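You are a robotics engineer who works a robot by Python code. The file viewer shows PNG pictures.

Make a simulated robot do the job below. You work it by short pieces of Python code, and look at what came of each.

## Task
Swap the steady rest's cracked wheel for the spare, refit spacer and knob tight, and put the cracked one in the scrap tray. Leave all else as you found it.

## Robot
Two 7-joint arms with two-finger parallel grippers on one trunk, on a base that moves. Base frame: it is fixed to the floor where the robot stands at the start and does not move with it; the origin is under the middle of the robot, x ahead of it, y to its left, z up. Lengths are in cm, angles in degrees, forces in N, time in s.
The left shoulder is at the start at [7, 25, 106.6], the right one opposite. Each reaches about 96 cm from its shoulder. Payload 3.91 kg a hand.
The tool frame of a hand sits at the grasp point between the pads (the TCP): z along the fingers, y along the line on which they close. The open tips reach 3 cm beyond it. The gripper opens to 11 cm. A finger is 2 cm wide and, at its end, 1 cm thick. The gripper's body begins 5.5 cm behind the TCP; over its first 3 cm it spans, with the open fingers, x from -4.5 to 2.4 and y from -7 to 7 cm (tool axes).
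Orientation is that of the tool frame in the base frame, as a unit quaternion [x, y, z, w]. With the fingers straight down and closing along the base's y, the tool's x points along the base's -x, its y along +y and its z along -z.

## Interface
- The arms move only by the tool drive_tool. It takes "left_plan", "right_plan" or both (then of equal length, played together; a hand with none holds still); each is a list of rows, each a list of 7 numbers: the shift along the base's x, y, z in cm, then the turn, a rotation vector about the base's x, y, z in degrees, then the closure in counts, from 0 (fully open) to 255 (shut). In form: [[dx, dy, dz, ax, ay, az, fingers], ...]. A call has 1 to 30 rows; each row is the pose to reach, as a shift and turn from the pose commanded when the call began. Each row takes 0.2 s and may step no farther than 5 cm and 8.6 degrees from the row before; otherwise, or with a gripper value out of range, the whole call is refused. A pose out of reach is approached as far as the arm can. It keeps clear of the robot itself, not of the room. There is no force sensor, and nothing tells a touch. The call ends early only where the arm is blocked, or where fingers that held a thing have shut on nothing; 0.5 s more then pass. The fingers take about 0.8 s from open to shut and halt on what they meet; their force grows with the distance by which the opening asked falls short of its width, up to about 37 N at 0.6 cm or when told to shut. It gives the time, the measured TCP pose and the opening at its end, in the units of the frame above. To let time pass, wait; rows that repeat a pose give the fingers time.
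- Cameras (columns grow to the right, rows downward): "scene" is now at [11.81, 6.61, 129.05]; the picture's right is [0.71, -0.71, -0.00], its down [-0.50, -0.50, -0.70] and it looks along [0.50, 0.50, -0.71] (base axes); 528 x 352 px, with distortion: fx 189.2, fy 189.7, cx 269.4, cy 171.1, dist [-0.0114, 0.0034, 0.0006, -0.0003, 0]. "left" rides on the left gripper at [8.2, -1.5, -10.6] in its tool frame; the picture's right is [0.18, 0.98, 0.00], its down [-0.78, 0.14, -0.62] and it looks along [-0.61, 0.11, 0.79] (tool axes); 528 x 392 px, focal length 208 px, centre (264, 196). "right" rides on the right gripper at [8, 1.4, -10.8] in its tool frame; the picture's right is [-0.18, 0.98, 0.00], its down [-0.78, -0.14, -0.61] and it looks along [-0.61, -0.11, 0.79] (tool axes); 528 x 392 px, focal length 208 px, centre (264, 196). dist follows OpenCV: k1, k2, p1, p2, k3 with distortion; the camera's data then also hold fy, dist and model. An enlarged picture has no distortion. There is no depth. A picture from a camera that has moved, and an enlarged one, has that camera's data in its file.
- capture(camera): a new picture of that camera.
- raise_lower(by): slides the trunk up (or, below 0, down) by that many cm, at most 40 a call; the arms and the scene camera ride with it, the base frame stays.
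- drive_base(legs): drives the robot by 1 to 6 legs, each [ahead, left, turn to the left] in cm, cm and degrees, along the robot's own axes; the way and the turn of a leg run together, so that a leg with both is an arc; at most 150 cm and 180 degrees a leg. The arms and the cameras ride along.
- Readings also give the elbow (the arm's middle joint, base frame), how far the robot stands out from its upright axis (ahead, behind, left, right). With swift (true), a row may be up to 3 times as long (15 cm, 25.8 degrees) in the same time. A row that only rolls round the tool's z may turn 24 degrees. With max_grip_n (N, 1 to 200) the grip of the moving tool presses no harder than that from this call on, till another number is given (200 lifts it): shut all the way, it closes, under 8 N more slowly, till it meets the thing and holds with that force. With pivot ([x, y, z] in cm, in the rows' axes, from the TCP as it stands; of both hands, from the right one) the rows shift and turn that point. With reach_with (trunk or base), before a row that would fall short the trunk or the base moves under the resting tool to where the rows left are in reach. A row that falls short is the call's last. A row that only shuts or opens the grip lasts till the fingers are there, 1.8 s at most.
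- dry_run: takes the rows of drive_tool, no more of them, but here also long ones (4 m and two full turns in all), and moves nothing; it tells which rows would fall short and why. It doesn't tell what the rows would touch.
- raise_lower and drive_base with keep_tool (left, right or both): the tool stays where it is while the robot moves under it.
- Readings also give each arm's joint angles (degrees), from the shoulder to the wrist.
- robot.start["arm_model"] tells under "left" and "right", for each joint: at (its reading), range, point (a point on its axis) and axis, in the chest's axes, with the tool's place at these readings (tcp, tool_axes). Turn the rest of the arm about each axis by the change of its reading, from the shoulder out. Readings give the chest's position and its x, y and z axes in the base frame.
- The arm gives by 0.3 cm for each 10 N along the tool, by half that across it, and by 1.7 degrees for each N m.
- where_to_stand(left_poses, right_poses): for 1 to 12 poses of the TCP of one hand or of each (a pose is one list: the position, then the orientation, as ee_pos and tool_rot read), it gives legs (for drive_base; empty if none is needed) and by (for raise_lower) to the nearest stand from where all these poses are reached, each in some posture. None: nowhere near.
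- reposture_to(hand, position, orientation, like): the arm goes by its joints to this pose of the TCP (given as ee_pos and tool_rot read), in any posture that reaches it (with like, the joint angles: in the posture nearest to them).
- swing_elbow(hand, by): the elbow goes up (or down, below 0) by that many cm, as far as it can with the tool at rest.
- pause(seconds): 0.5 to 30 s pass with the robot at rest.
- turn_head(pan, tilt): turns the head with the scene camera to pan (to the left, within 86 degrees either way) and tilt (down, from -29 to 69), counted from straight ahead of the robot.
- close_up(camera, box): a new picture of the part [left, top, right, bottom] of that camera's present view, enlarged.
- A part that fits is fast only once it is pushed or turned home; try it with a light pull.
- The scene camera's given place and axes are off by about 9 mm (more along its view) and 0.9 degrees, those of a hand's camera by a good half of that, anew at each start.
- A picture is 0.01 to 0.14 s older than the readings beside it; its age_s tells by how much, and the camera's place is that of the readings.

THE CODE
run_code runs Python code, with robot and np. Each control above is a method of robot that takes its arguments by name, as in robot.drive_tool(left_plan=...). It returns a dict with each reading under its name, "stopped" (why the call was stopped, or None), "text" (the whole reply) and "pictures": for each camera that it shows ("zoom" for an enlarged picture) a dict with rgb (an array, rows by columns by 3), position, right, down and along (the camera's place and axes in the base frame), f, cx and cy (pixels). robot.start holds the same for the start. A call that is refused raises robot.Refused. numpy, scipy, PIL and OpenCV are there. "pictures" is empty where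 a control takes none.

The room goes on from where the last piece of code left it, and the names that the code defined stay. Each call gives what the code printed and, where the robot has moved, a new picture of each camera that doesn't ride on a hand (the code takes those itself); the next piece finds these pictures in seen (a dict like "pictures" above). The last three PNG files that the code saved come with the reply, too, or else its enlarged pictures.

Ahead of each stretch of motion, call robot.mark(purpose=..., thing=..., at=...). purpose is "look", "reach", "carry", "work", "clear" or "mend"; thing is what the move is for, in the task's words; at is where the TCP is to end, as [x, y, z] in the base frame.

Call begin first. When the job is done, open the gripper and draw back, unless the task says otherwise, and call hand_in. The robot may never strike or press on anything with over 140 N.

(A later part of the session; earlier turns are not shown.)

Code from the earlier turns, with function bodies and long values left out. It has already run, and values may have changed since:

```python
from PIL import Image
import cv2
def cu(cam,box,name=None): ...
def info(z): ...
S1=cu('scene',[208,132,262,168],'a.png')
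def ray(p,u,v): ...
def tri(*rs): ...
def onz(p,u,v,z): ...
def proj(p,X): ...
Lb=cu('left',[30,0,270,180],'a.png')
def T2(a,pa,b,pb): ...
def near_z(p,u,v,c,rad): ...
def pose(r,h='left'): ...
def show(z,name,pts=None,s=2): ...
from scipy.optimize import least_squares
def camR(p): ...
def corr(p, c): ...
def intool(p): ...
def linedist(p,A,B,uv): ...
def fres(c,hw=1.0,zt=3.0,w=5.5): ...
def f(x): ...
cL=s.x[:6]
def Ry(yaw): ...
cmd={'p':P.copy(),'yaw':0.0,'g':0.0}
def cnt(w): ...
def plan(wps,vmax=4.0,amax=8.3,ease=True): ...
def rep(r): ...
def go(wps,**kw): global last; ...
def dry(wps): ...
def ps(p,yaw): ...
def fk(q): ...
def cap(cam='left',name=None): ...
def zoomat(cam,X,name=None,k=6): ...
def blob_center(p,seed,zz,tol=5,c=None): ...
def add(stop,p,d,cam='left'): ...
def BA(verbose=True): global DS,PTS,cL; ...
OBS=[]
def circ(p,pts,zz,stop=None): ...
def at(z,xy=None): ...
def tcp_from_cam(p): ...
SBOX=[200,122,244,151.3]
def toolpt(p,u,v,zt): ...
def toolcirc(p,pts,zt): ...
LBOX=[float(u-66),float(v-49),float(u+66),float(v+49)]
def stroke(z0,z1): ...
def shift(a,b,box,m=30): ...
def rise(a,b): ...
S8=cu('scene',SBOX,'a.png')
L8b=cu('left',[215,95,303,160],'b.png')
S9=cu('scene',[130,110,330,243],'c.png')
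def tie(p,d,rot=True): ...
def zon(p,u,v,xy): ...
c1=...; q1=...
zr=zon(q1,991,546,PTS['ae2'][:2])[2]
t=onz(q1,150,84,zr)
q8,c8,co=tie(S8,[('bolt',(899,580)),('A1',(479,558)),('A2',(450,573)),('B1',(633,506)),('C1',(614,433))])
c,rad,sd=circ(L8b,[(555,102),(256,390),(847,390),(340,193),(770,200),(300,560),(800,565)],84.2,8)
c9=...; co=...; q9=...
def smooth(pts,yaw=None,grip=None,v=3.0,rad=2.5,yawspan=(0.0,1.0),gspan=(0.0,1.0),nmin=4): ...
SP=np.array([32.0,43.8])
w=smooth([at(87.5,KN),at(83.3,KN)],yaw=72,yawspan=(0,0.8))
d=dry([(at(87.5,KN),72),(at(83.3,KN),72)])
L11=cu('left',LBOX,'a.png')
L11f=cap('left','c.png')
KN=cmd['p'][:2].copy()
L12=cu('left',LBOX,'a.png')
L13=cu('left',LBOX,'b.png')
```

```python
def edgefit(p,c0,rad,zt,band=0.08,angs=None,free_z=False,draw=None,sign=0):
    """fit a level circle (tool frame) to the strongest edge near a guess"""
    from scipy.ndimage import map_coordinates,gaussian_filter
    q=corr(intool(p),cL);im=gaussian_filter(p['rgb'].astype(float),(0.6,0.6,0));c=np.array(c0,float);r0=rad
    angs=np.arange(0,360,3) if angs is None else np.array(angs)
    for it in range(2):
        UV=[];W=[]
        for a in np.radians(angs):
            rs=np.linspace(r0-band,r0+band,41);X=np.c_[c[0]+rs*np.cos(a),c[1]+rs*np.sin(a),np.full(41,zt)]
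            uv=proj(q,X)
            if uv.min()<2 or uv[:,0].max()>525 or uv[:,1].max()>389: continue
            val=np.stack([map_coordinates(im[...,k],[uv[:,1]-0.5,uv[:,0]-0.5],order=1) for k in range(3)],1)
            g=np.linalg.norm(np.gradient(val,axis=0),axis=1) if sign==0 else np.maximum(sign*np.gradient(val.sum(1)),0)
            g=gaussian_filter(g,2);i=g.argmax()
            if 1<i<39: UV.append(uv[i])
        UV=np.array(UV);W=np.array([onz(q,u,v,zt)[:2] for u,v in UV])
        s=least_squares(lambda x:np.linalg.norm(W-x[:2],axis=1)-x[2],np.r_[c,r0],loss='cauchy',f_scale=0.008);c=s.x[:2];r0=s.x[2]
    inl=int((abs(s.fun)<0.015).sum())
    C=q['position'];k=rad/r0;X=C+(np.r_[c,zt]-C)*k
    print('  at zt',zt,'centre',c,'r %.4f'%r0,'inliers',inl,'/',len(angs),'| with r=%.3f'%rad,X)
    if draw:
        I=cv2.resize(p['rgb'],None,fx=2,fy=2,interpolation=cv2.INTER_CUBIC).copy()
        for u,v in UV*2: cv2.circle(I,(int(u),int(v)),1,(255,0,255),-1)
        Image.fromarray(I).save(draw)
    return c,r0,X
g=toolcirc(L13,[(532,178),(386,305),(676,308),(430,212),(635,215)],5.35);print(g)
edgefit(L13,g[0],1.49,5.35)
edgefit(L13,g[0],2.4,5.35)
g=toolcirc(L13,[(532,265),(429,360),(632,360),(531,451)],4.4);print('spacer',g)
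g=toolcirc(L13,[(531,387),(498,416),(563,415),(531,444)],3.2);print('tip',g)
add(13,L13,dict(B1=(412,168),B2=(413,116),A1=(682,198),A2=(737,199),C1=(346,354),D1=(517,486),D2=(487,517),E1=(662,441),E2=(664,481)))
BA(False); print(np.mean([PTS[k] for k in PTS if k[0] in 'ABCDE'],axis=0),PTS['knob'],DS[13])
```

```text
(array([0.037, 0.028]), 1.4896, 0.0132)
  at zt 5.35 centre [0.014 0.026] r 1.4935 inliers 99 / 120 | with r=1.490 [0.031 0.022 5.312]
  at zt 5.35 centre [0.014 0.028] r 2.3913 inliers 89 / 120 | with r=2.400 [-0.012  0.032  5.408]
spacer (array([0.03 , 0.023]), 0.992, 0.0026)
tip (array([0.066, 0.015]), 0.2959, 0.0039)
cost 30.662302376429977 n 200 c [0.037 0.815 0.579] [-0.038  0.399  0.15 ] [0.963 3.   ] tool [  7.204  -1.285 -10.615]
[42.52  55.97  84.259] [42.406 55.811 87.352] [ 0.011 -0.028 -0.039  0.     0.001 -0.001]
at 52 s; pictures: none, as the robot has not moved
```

```python
robot.mark(purpose='reach',thing='spacer',at=at(87.35))
r=go([(at(87.35),None,cnt(3.4),3),(None,None,255)])
L14=cu('left',LBOX,'a.png');print(tcp_from_cam(L14))
S14=cu('scene',SBOX,'b.png')
edgefit(L14,[0,0.03],2.4,3.15,band=0.15,angs=list(range(-50,51,3))+list(range(130,230,3)))
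```

```text
t 53.1 stopped None | pos [42.4  56.13 87.38] cmd [42.39 55.8  87.35] yaw 72.0 roterr [-0.185 -0.135  0.021] | w 1.89 | q [14.6, 105.1, -28.5, 101.6, 102.1, -74.1, 76.4]
[42.434 55.908 87.442]
  at zt 3.15 centre [ 0.148 -0.012] r 2.3836 inliers 41 / 68 | with r=2.400 [ 0.099 -0.003  3.245]
at 53 s; pictures: scene, a.png, b.png
```

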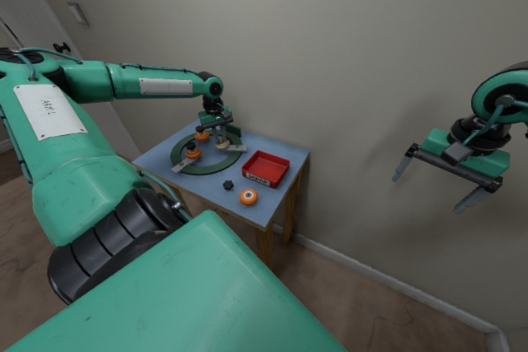

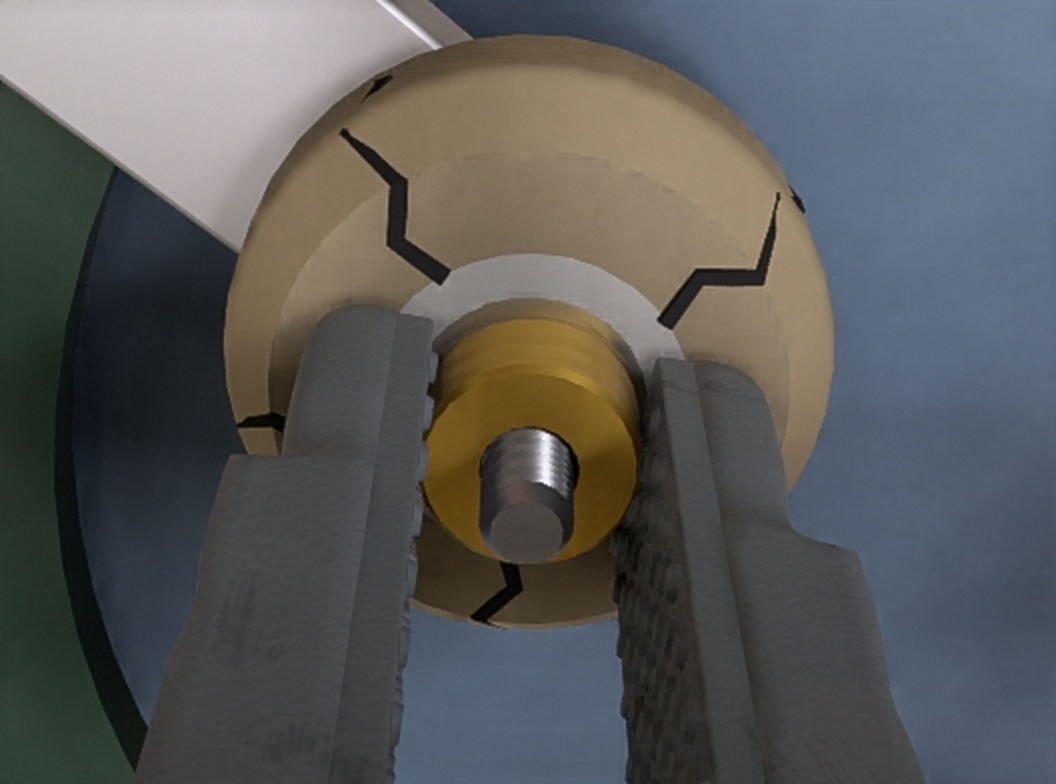

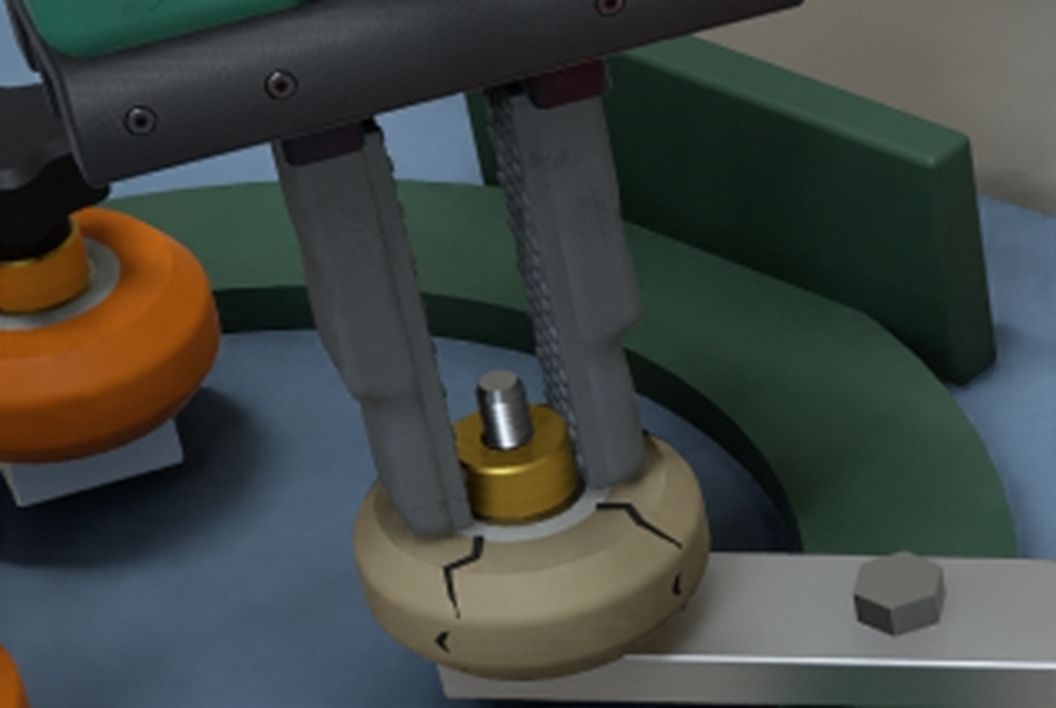

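```python
def chain(first,pts,**kw):
    """slow straight rows first, then a smooth path from their end"""
    sv=dict(cmd); _,e=plan(first); cmd.update(e); w=smooth(pts,**kw); cmd.update(sv); return first+w
robot.mark(purpose='carry',thing='spacer',at=at(82.97,SP))
r=go(chain([(at(89.75),None,255,4)],[at(92.0),at(87.0,SP),at(82.97,SP)],rad=2.0))
L15=cu('left',LBOX,'a.png');print(tcp_from_cam(L15))
S15=zoomat('scene',at(81,SP),'b.png',k=10)
print(shift(L14,L15,(470,350,600,410)))
```

```text
t 56.5 stopped None | pos [32.01 43.9  82.99] cmd [32.   43.8  82.97] yaw 72.0 roterr [-0.185 -0.135  0.021] | w 1.89 | q [20.2, 116.3, -46.6, 130.0, 95.3, -56.1, 95.4]
[31.967 43.881 82.923]
(array([-19.5,  25. ]), 0.69)
at 56 s; pictures: scene, a.png, b.png
```

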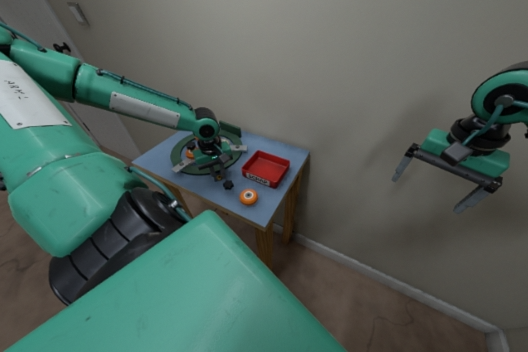

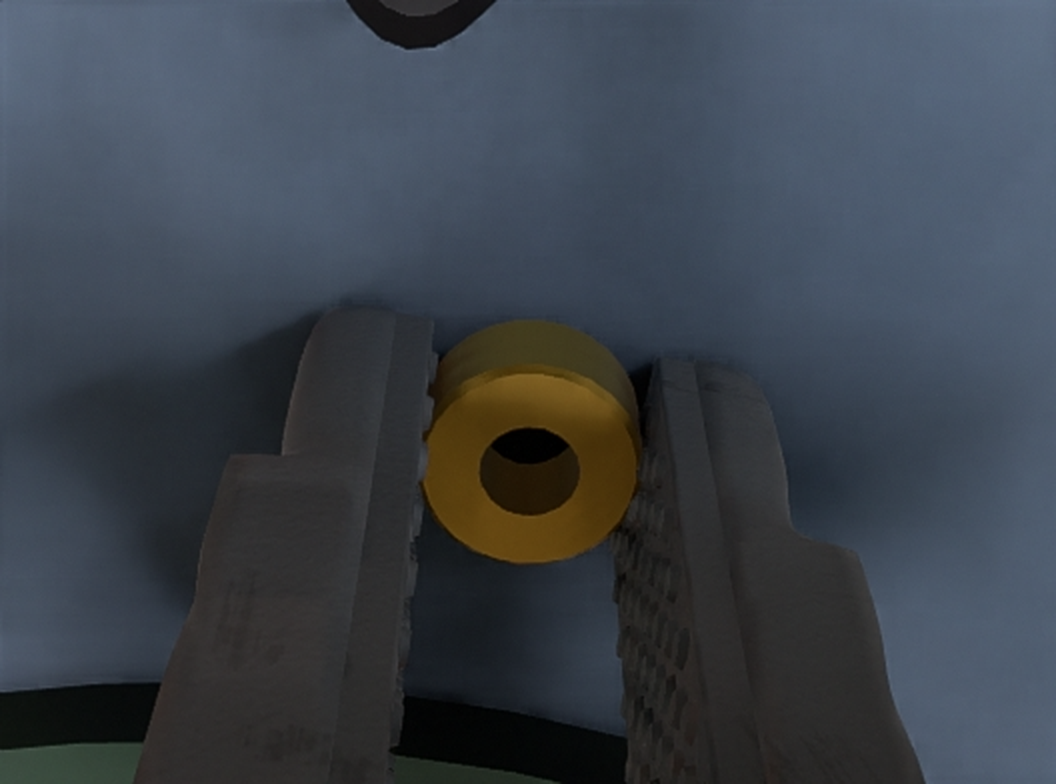

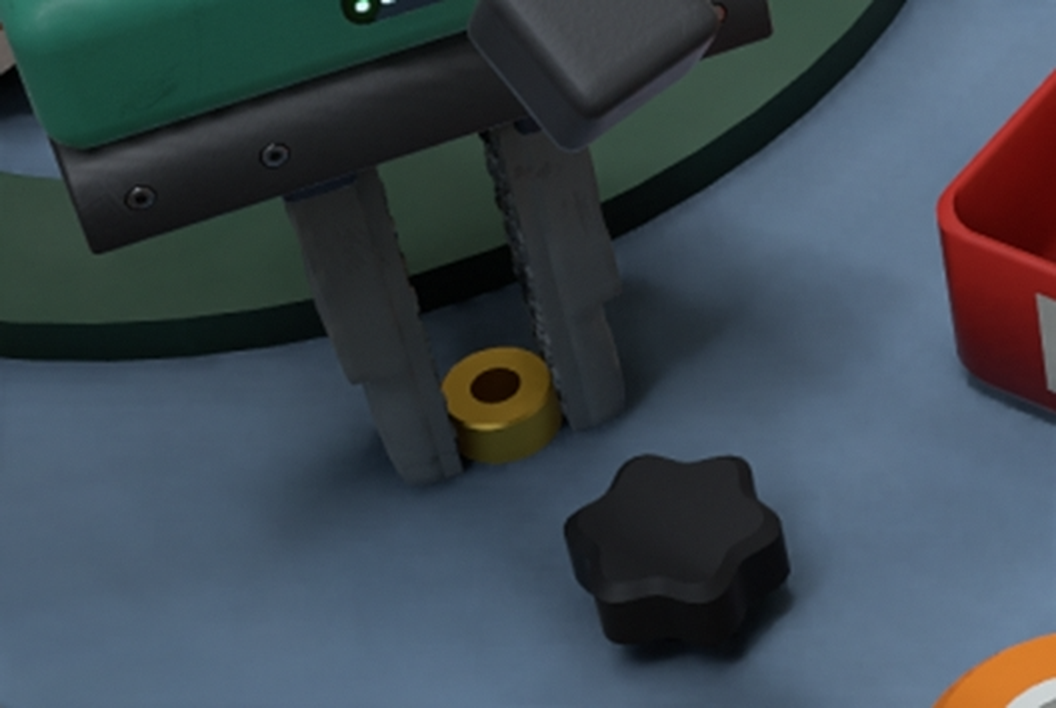

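```python
robot.mark(purpose='clear',thing='spacer',at=at(82.97,SP))
r=go([(None,None,cnt(3.6))])
L16=cu('left',LBOX); print(shift(L15,L16,(470,400,600,530)))
AXc=np.array([42.37,55.73])
robot.mark(purpose='reach',thing='cracked wheel',at=at(85.2,AXc))
r=go(smooth([at(87.5,SP),at(92.0,AXc),at(85.2,AXc)],grip=cnt(7.6),gspan=(0.15,0.6),rad=2.0)+[(None,None,255)])
L17=cu('left',LBOX,'a.png');print(tcp_from_cam(L17))
S17=cu('scene',SBOX,'b.png')
edgefit(L17,[0,0.03],1.49,1.05,band=0.15)
```

```text
t 57.0 stopped None | pos [32.04 43.89 82.99] cmd [32.   43.8  82.97] yaw 72.0 roterr [-0.185 -0.135  0.021] | w 3.54 | q [20.2, 116.2, -46.6, 130.0, 95.4, -56.2, 95.4]
(array([ 4.5, -1. ]), 0.99)
t 61.0 stopped None | pos [42.45 55.68 85.09] cmd [42.37 55.73 85.2 ] yaw 72.0 roterr [-0.185 -0.135  0.021] | w 5.62 | q [13.2, 103.6, -29.3, 101.8, 100.4, -72.0, 77.2]
[42.541 55.758 85.111]
  at zt 1.05 centre [-0.141  0.021] r 1.5107 inliers 100 / 120 | with r=1.490 [-0.04   0.003  0.89 ]
at 61 s; pictures: scene, a.png, b.png
```

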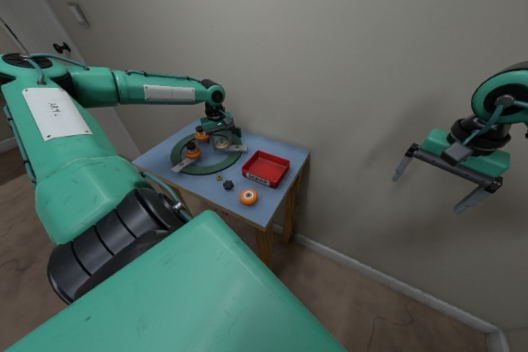

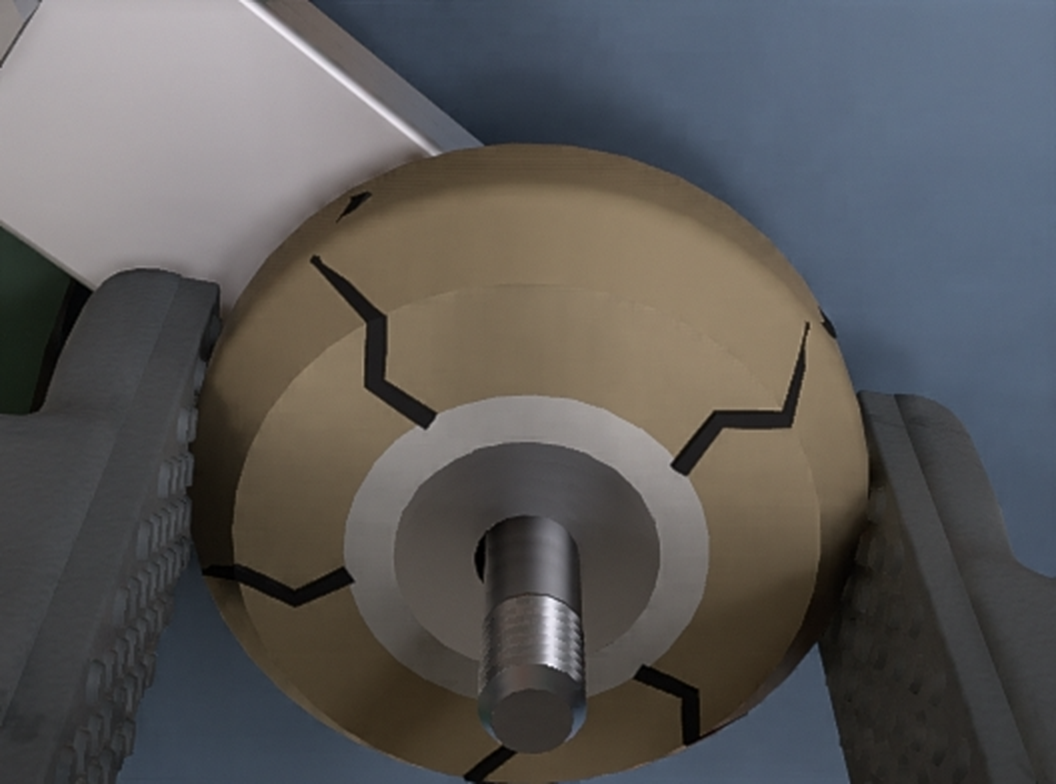

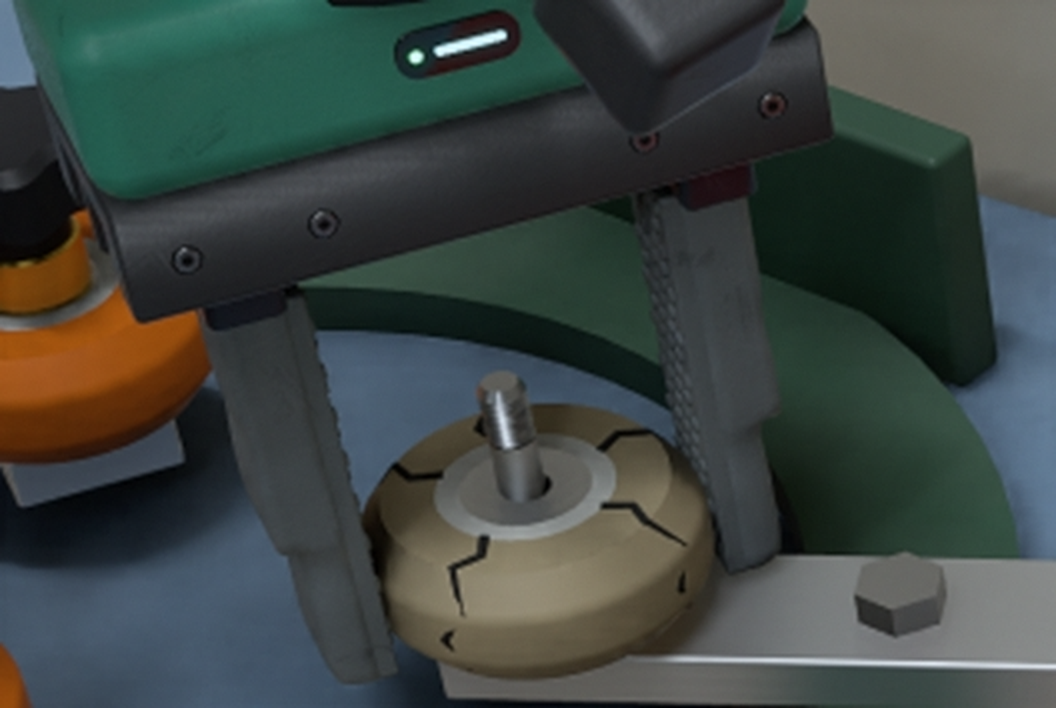

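```python
cs=[tri(ray(corr(Lb,cL),a[0]/2,a[1]/2),ray(q9,b[0]/2,b[1]/2))[0] for a,b in [((660,514),(677,216)),((315,551),(846,271)),((88,158),(772,386)),((520,95),(590,311))]]
print(np.array(cs));TR=np.mean(cs,axis=0)[:2];print(TR)
AXc=np.array([42.32,55.76])
d=dry([(at(92,AXc),72),(at(90.5,TR),60),(at(83.4,TR),60)]);assert 'every row is in reach' in d['text']
robot.mark(purpose='carry',thing='cracked wheel',at=at(83.35,TR))
r=go(chain([(at(85.5,AXc),None,255),(at(90.0,AXc),None,255,6)],[at(92.5,AXc),at(90.5,TR),at(83.35,TR)],rad=2.0,yaw=60,yawspan=(0.1,0.7)))
L18=cu('left',LBOX);print(tcp_from_cam(L18));L18f=cap('left','a.png')
S18=cu('scene',[190,125,310,205],'b.png')
S18b=cu('scene',SBOX,'c.png')
edgefit(L18,[-0.1,0.03],1.49,1.05,band=0.15)
```

```text
[[49.53  42.281 83.84 ]
 [53.394 29.601 83.763]
 [42.322 26.222 83.5  ]
 [38.503 39.063 83.919]]
[45.937 34.292]
every row is in reach
t 65.8 stopped None | pos [45.98 34.43 83.37] cmd [45.937 34.292 83.35 ] yaw 60.0 roterr [-0.099 -0.057  0.001] | w 5.62 | q [-35.4, 117.2, 15.8, 119.6, 99.6, -60.0, 99.2]
[45.964 34.289 83.308]
  at zt 1.05 centre [-0.146  0.021] r 1.5104 inliers 107 / 120 | with r=1.490 [-0.046  0.003  0.892]
at 66 s; pictures: scene, a.png, b.png, c.png
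```

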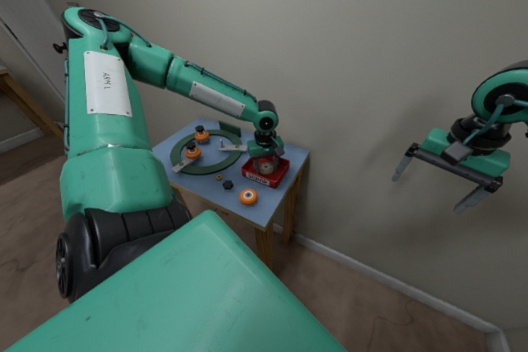

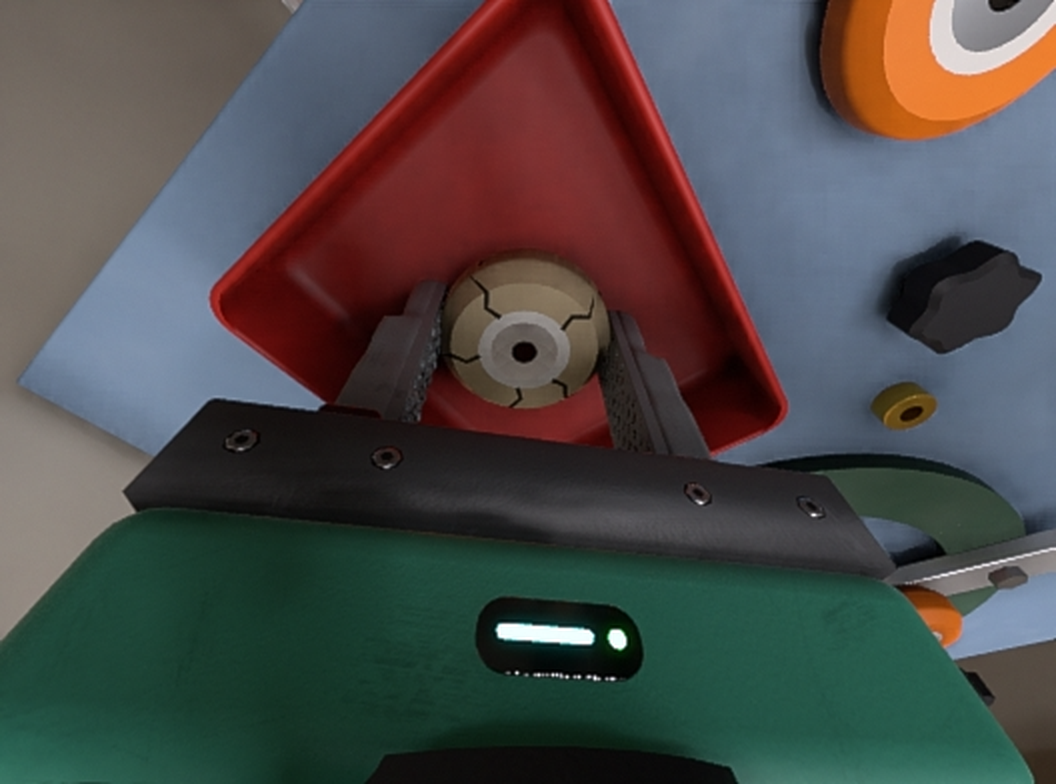

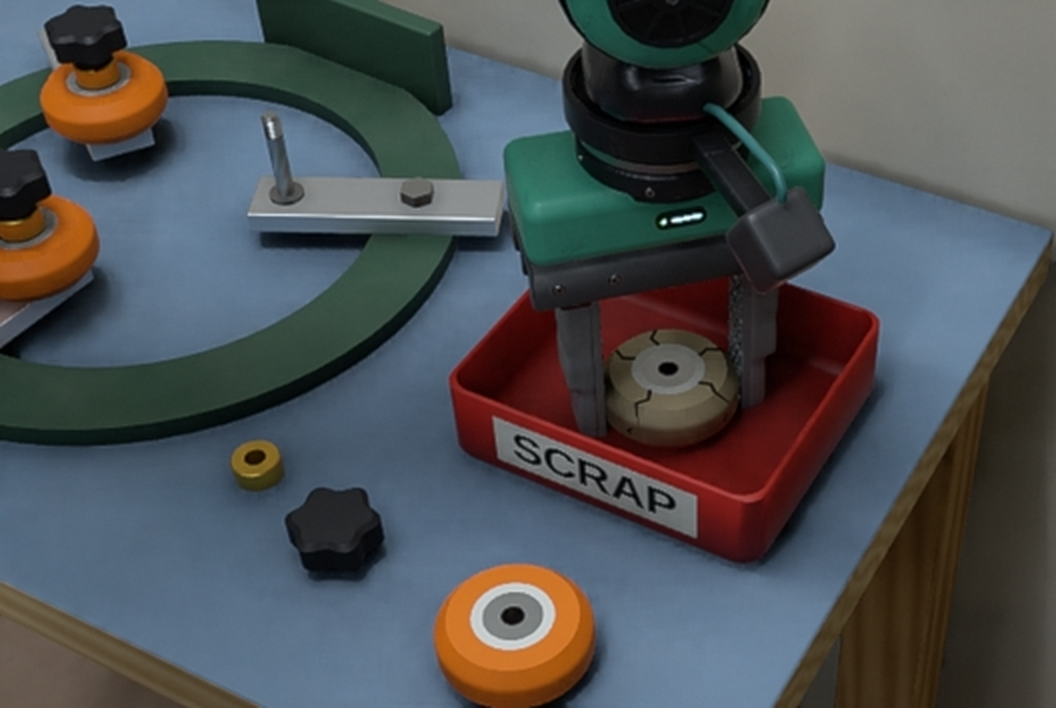

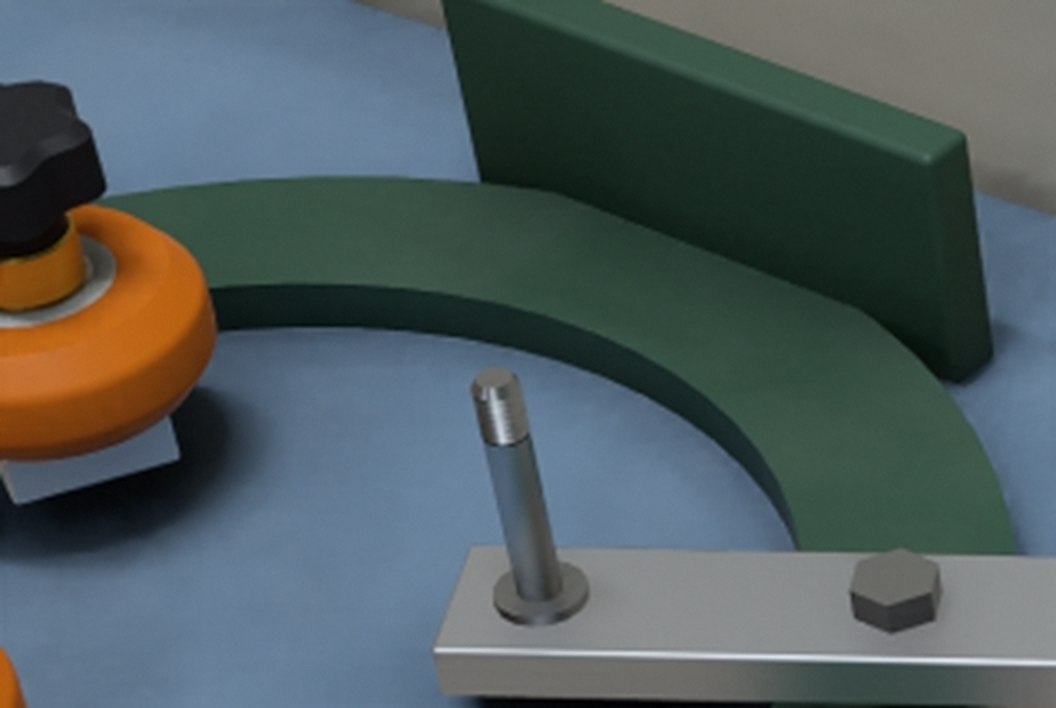

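```python
print(circ(L11f,[(324,2),(467,10),(410,96),(345,55),(455,62)],82.0), onz(corr(L11f,cL),396/2,13/2,82.0))
print(circ(L18f,[(930,30),(970,74),(1040,42),(940,2),(942,63)],82.0))
SW=circ(L11f,[(324,2),(467,10),(410,96),(345,55),(455,62)],82.0)[0]
d=dry([(at(89,TR),60),(at(89,SW),72),(at(86,SW),72),(at(83,SW),72)]);assert 'every row is in reach' in d['text']
robot.mark(purpose='carry',thing='cracked wheel',at=at(83.15,TR))
r=go([(at(83.15,TR),None,255),(None,None,cnt(7.3))])
L19=cu('left',LBOX);edgefit(L19,[-0.1,0.03],1.49,1.05,band=0.15)
robot.mark(purpose='reach',thing='spare wheel',at=at(86.2,SW))
r=go(smooth([at(89.5,TR),at(89.5,SW),at(86.2,SW)],yaw=72,yawspan=(0.3,0.85),grip=cnt(7.6),gspan=(0.3,0.6),rad=1.5,v=2.6))
L20=cu('left',LBOX,'a.png');print(tcp_from_cam(L20));L20f=cap('left','b.png')
S20=cu('scene',[190,135,310,215],'c.png')
```

```text
(array([33.491, 29.585]), np.float64(1.4764387695117922), np.float64(0.01815873869809488)) [33.506 29.65  82.   ]
(array([33.399, 29.543]), np.float64(1.4942783384450036), np.float64(0.03206741888044016))
every row is in reach
t 66.4 stopped None | pos [46.04 34.28 83.35] cmd [45.937 34.292 83.15 ] yaw 60.0 roterr [-0.099 -0.057  0.001] | w 7.3 | q [-35.7, 117.3, 15.9, 119.4, 99.6, -59.9, 99.1]
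  at zt 1.05 centre [-0.108  0.127] r 1.5004 inliers 110 / 120 | with r=1.490 [-0.057  0.117  0.969]
t 69.2 stopped None | pos [33.47 29.72 86.19] cmd [33.491 29.585 86.2  ] yaw 72.0 roterr [0.185 0.135 0.021] | w 7.62 | q [-8.0, 105.5, -2.0, 142.4, 91.3, -71.8, 125.0]
[33.574 29.65  86.123]
at 69 s; pictures: scene, a.png, b.png, c.png
```

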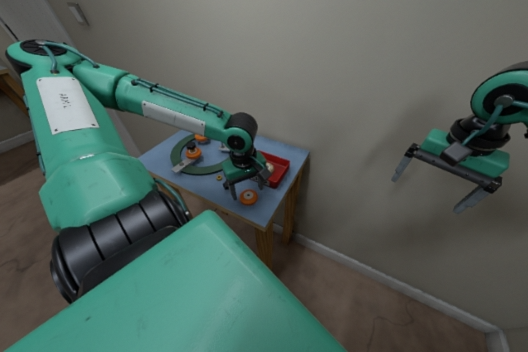

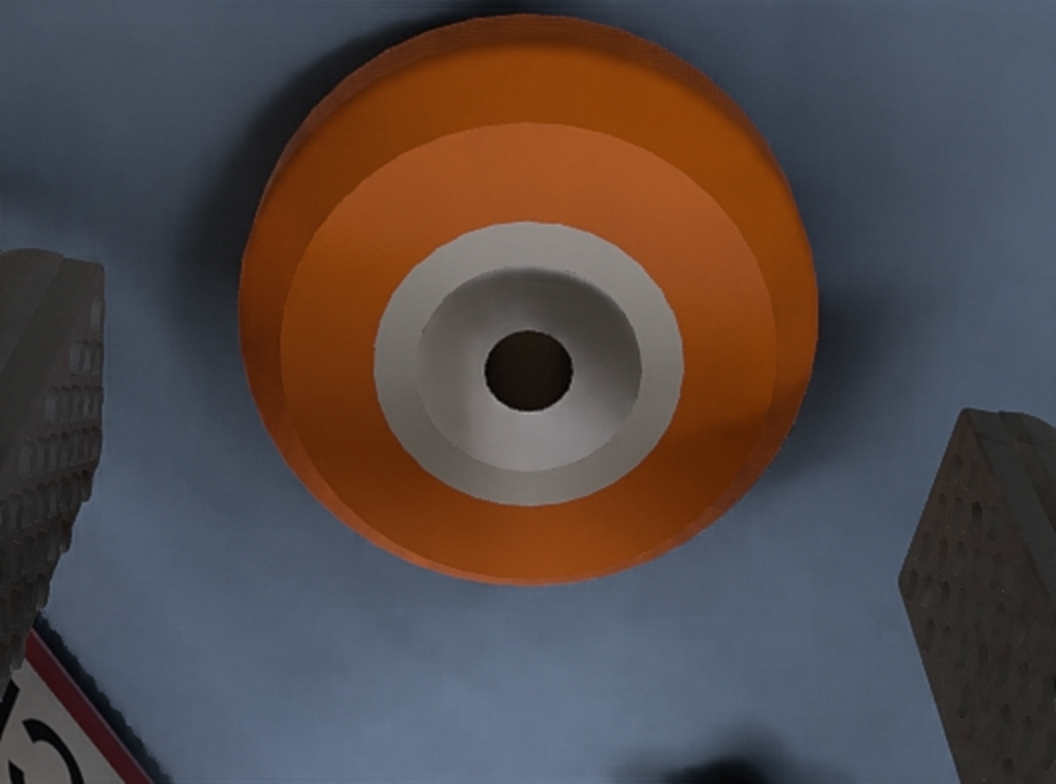

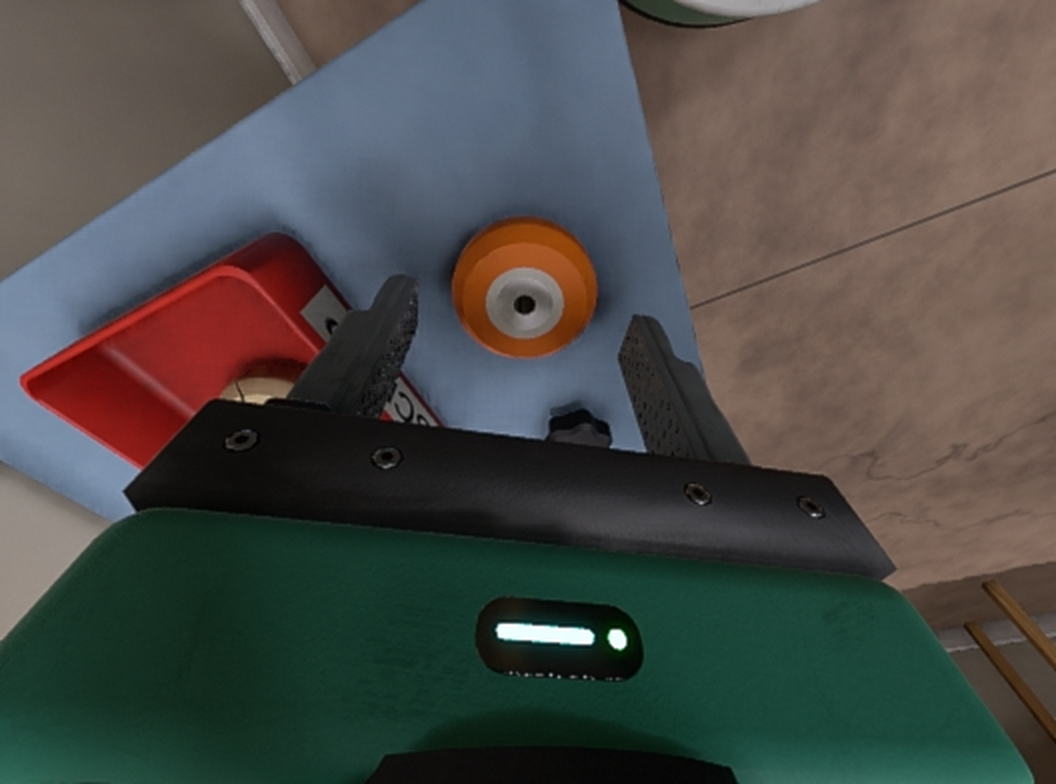

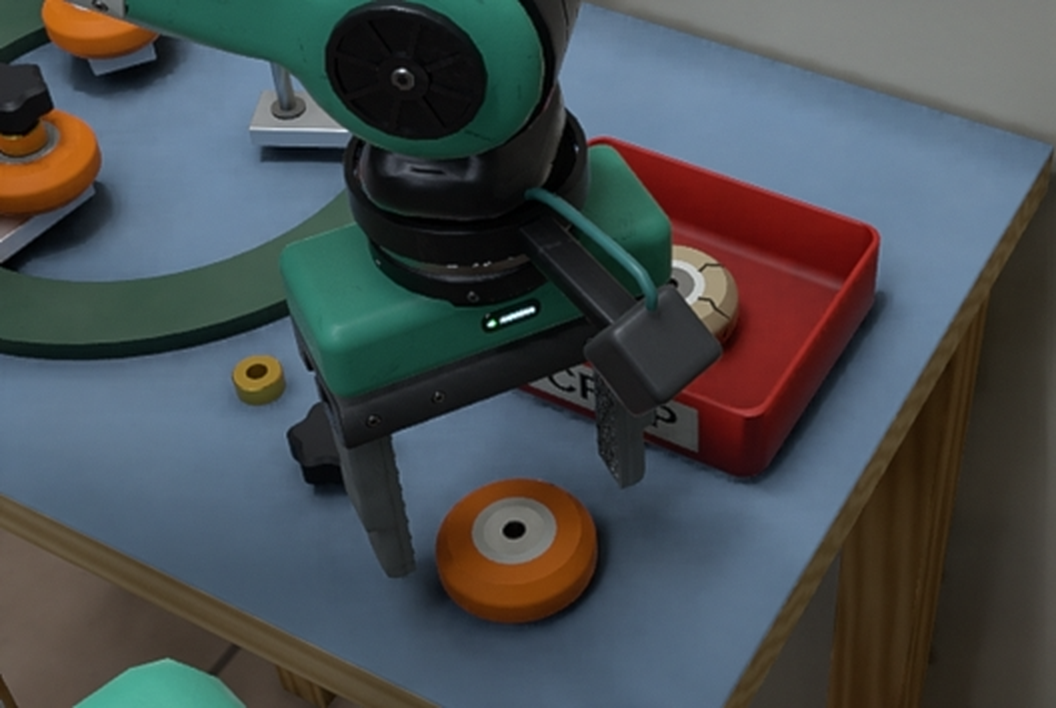

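```python
g=toolcirc(L20,[(529,222),(374,363),(684,363),(529,506)],4.15);print(g)
c,r0,X=edgefit(L20,g[0],1.49,4.15)
edgefit(L20,g[0],2.39,4.15);edgefit(L20,g[0],0.425,4.15)
dxy=Ry(72).apply([X[0],X[1]-0.01,0])[:2];SW2=SW+dxy;zg=cmd['p'][2]-(X[2]-1.05);print(dxy,SW2,zg)
assert np.linalg.norm(dxy)<0.5 and 82.8<zg<83.3
robot.mark(purpose='reach',thing='spare wheel',at=at(zg,SW2))
r=go([(at(zg,SW2),None,cnt(7.3),4),(None,None,255)])
L21=cu('left',LBOX,'a.png');print(tcp_from_cam(L21))
edgefit(L21,[0,0.02],1.49,1.05,band=0.15)
```

```text
(array([0.035, 0.008]), 1.497, 0.0012)
  at zt 4.15 centre [0.036 0.005] r 1.4983 inliers 120 / 120 | with r=1.490 [ 0.076 -0.002  4.068]
  at zt 4.15 centre [0.038 0.004] r 2.3902 inliers 97 / 120 | with r=2.390 [0.038 0.004 4.149]
  at zt 4.15 centre [0.037 0.005] r 0.4258 inliers 120 / 120 | with r=0.425 [0.05  0.002 4.122]
[-0.012 -0.076] [33.479 29.509] 83.18211818061388
t 71.6 stopped None | pos [33.53 29.5  83.23] cmd [33.479 29.509 83.182] yaw 72.0 roterr [-0.413 -0.017 -0.072] | w 5.59 | q [-15.5, 104.2, -0.3, 141.8, 85.9, -68.9, 126.5]
[33.632 29.584 83.244]
  at zt 1.05 centre [-0.045  0.005] r 1.4863 inliers 120 / 120 | with r=1.490 [-0.063  0.009  1.079]
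at 72 s; pictures: scene, a.png
```

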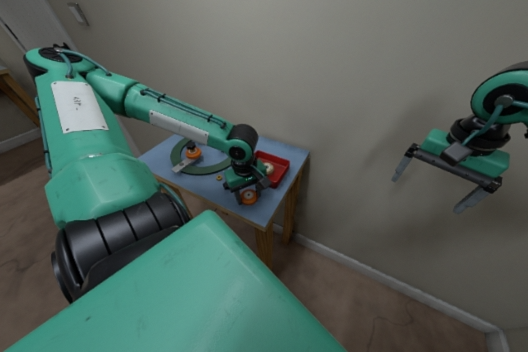

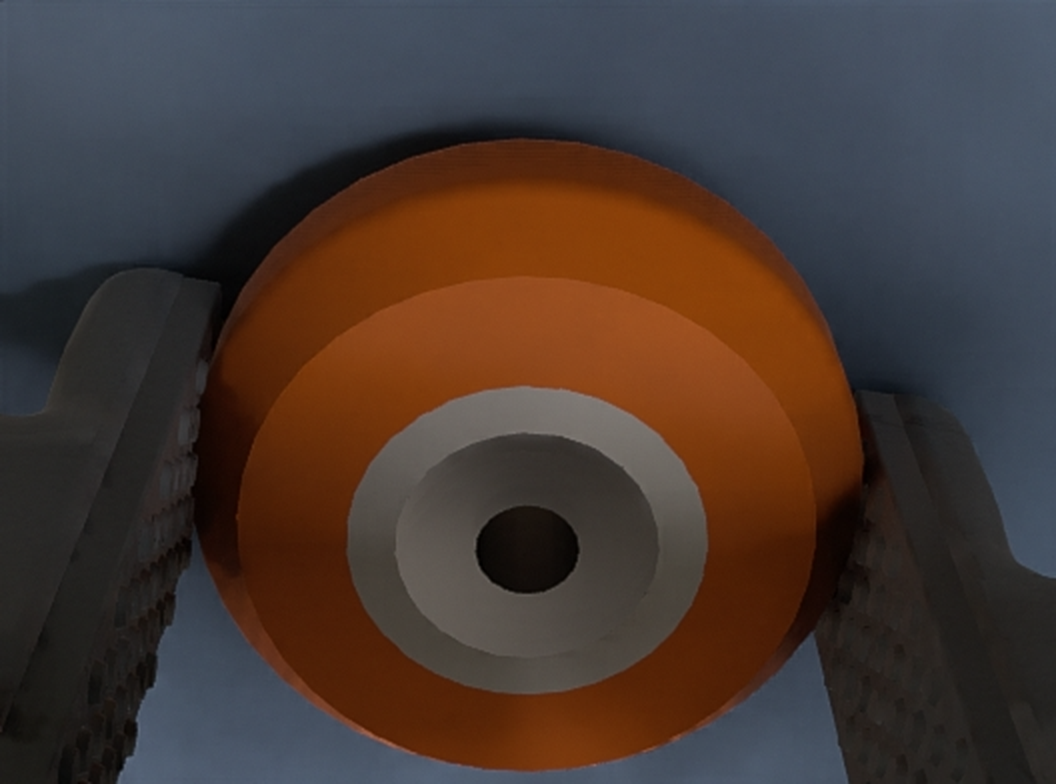

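```python
d=dry([(at(88,SW2),72),(at(93,AXc),72),(at(90.1,AXc),72)]);assert 'every row is in reach' in d['text']
robot.mark(purpose='carry',thing='spare wheel',at=at(90.15,AXc))
r=go(smooth([at(88.5,SW2),at(93.0,AXc),at(90.15,AXc)],rad=2.0))
L22=cu('left',LBOX);print(tcp_from_cam(L22));edgefit(L22,[0,0.02],1.49,1.05,band=0.15)
L22f=cap('left','c.png')
L22b=zoomat('left',[47,50.5,82],'a.png',k=3)
S22=cu('scene',SBOX,'b.png')
```

```text
every row is in reach
t 75.5 stopped None | pos [42.32 55.76 89.92] cmd [42.32 55.76 90.15] yaw 72.0 roterr [ 0.16  -0.025  0.021] | w 5.59 | q [14.5, 107.2, -26.2, 101.8, 104.2, -76.0, 76.0]
[42.415 55.8   89.962]
  at zt 1.05 centre [-0.046  0.005] r 1.4869 inliers 120 / 120 | with r=1.490 [-0.061  0.008  1.074]
at 75 s; pictures: scene, c.png, a.png, b.png
```

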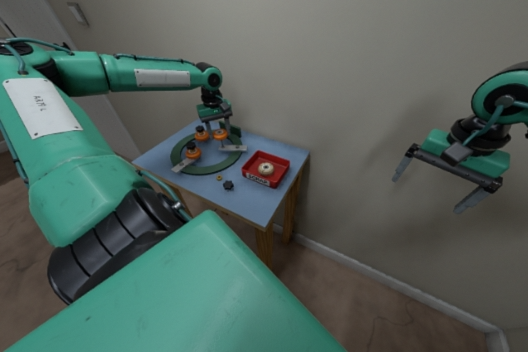

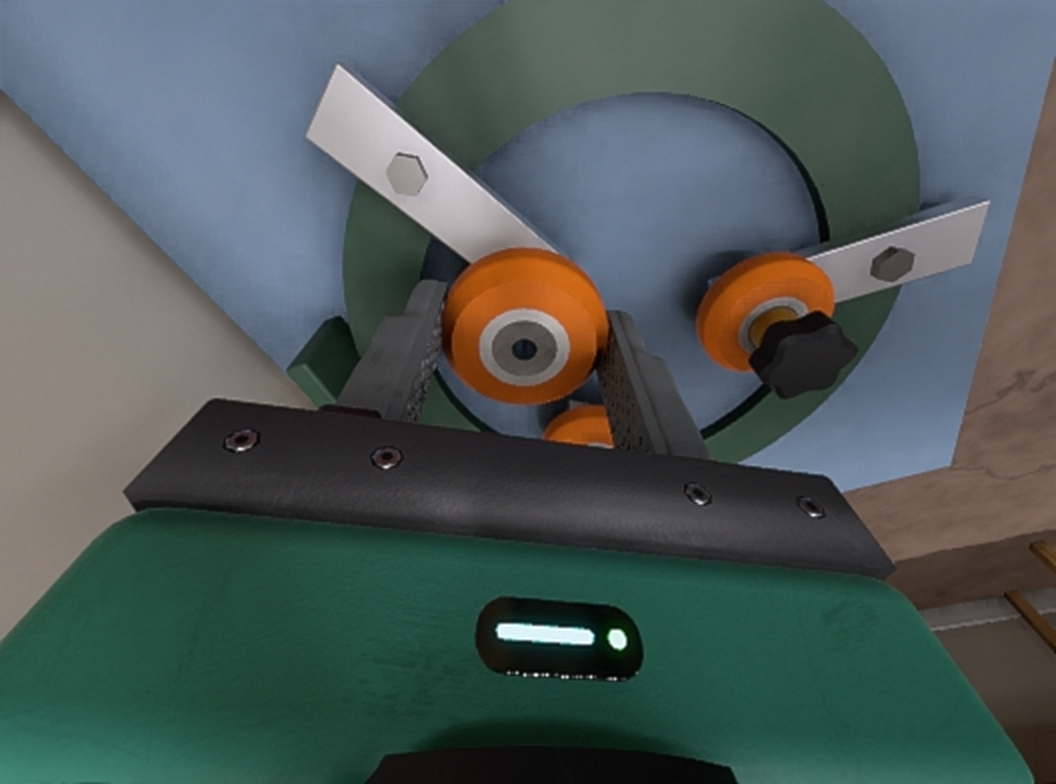

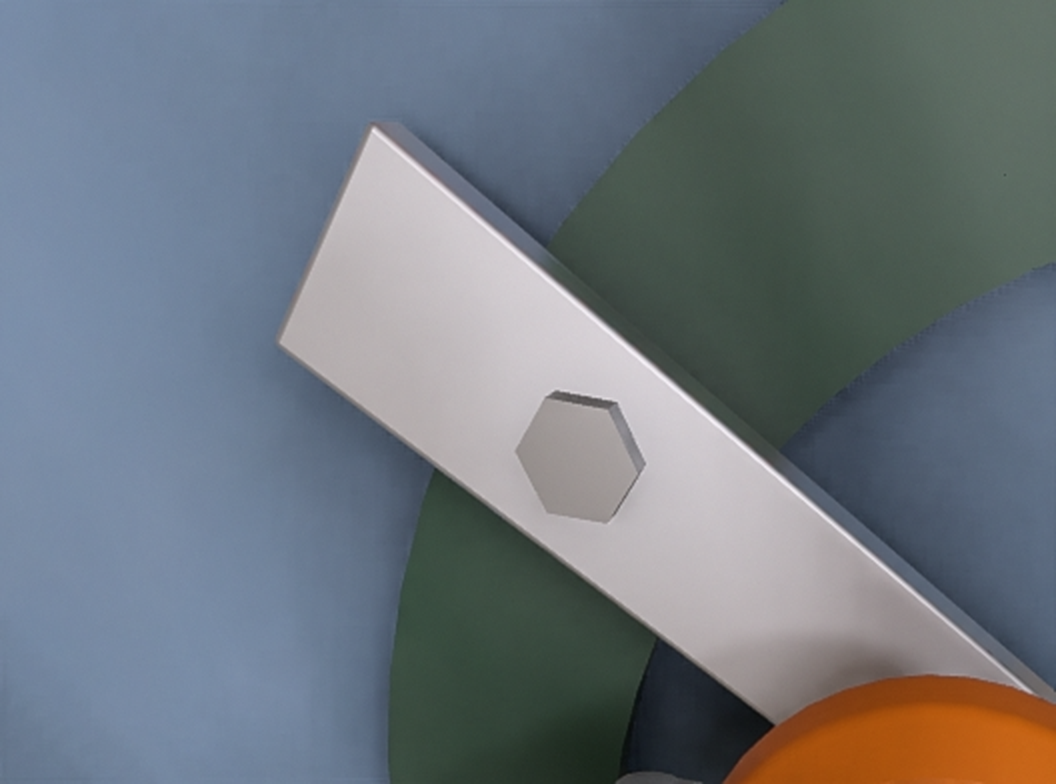

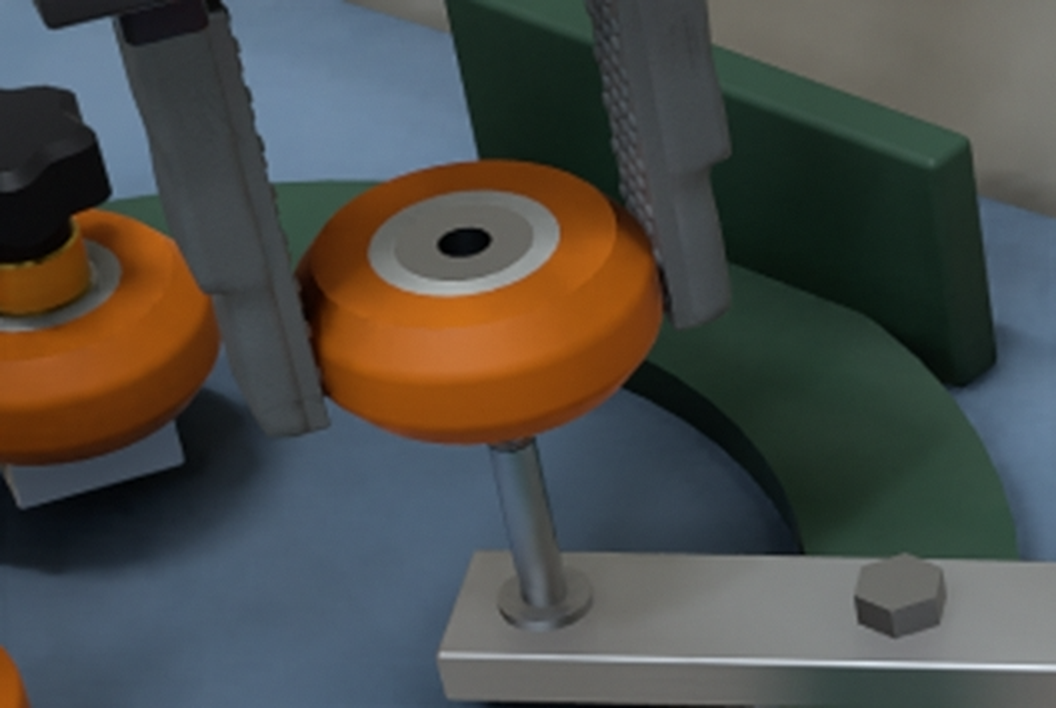

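```python
add(22,L22b,dict(bolt=(576.8,460.7),ae2=(373,125),ae1=(278,344)))
BA(False)
def toolframe(p,stop):
    q=corr(p,cL+DS[stop]);t=corr(intool(p),cL);Rm=camR(q)@camR(t).T;return q['position']-Rm@t['position'],Rm
P13,R13=toolframe(L13,13);stud=P13+R13@[0.02,0.025,5.33];print('stud',stud,PTS['bolt'])
P22,R22=toolframe(L22b,22);hole=P22+R22@[-0.05,0.005,3.27];print('tcp',P22,'hole bottom',hole,'off',hole[:2]-stud[:2],DS[22])
print([ (n,(proj(corr(p,cL+DS[s]),PTS[n])-uv)*2) for s,cam,p,n,uv in OBS if s==22])
print(shift(S18b,S22,(840,540,960,640)),shift(S18b,S22,(430,560,600,690)))
```

```text
cost 31.965756540681568 n 212 c [0.051 0.82  0.578] [-0.019  0.347  0.146] [0.963 3.   ] tool [  7.203  -1.271 -10.619]
stud [42.418 55.817 84.222] [46.539 51.333 82.366]
tcp [42.432 55.818 89.99 ] hole bottom [42.441 55.872 86.72 ] off [0.022 0.055] [-0.012  0.031 -0.01  -0.    -0.    -0.   ]
[('bolt', array([1.154, 0.355])), ('ae2', array([-0.809,  0.012])), ('ae1', array([-0.237, -0.102]))]
(array([4., 5.]), 0.95) (array([5. , 5.5]), 0.86)
at 75 s; pictures: none, as the robot has not moved
```

```python
AXw=AXc+[0.005,-0.05]
robot.mark(purpose='carry',thing='spare wheel',at=at(85.25,AXw))
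r=go([(at(90.0,AXw),None,255),(at(89.1,AXw),None,255,3)])
L23=cu('left',LBOX);t=tcp_from_cam(L23);print(t);c,r0,X=edgefit(L23,[0,0.02],1.49,1.05,band=0.15)
S23=cu('scene',SBOX,'a.png')
k=shift(S22,S23,(380,200,550,290),m=70);w=shift(S22,S23,(840,540,960,640));dz=(k[0]-w[0])[1]/54;print(k,w,'went down',dz)
if dz>0.8 and abs(X[2]-1.074)<0.08:
    r=go([(at(86.0,AXw),None,255,5),(at(85.25,AXw),None,255,3)])
    L24=cu('left',LBOX,'b.png');print(tcp_from_cam(L24));edgefit(L24,[0,0.02],1.49,1.05,band=0.15)
    S24=cu('scene',SBOX,'c.png')
```

```text
t 76.6 stopped None | pos [42.44 55.84 89.01] cmd [42.325 55.71  89.1  ] yaw 72.0 roterr [ 0.067 -0.093  0.021] | w 5.59 | q [14.1, 106.5, -26.8, 101.9, 103.4, -75.0, 76.3]
[42.533 55.807 89.03 ]
  at zt 1.05 centre [-0.046  0.007] r 1.4871 inliers 120 / 120 | with r=1.490 [-0.06   0.009  1.073]
(array([15. , 56.5]), 1.0) (array([0., 0.]), 1.0) went down 1.0462962962962963
t 78.4 stopped None | pos [42.43 55.76 85.31] cmd [42.325 55.71  85.25 ] yaw 72.0 roterr [ 0.16  -0.025  0.021] | w 5.59 | q [12.6, 104.2, -28.9, 101.9, 100.6, -71.9, 77.1]
[42.356 55.708 85.408]
  at zt 1.05 centre [-0.046  0.007] r 1.4869 inliers 107 / 120 | with r=1.490 [-0.061  0.009  1.074]
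at 78 s; pictures: scene, a.png, b.png, c.png
```

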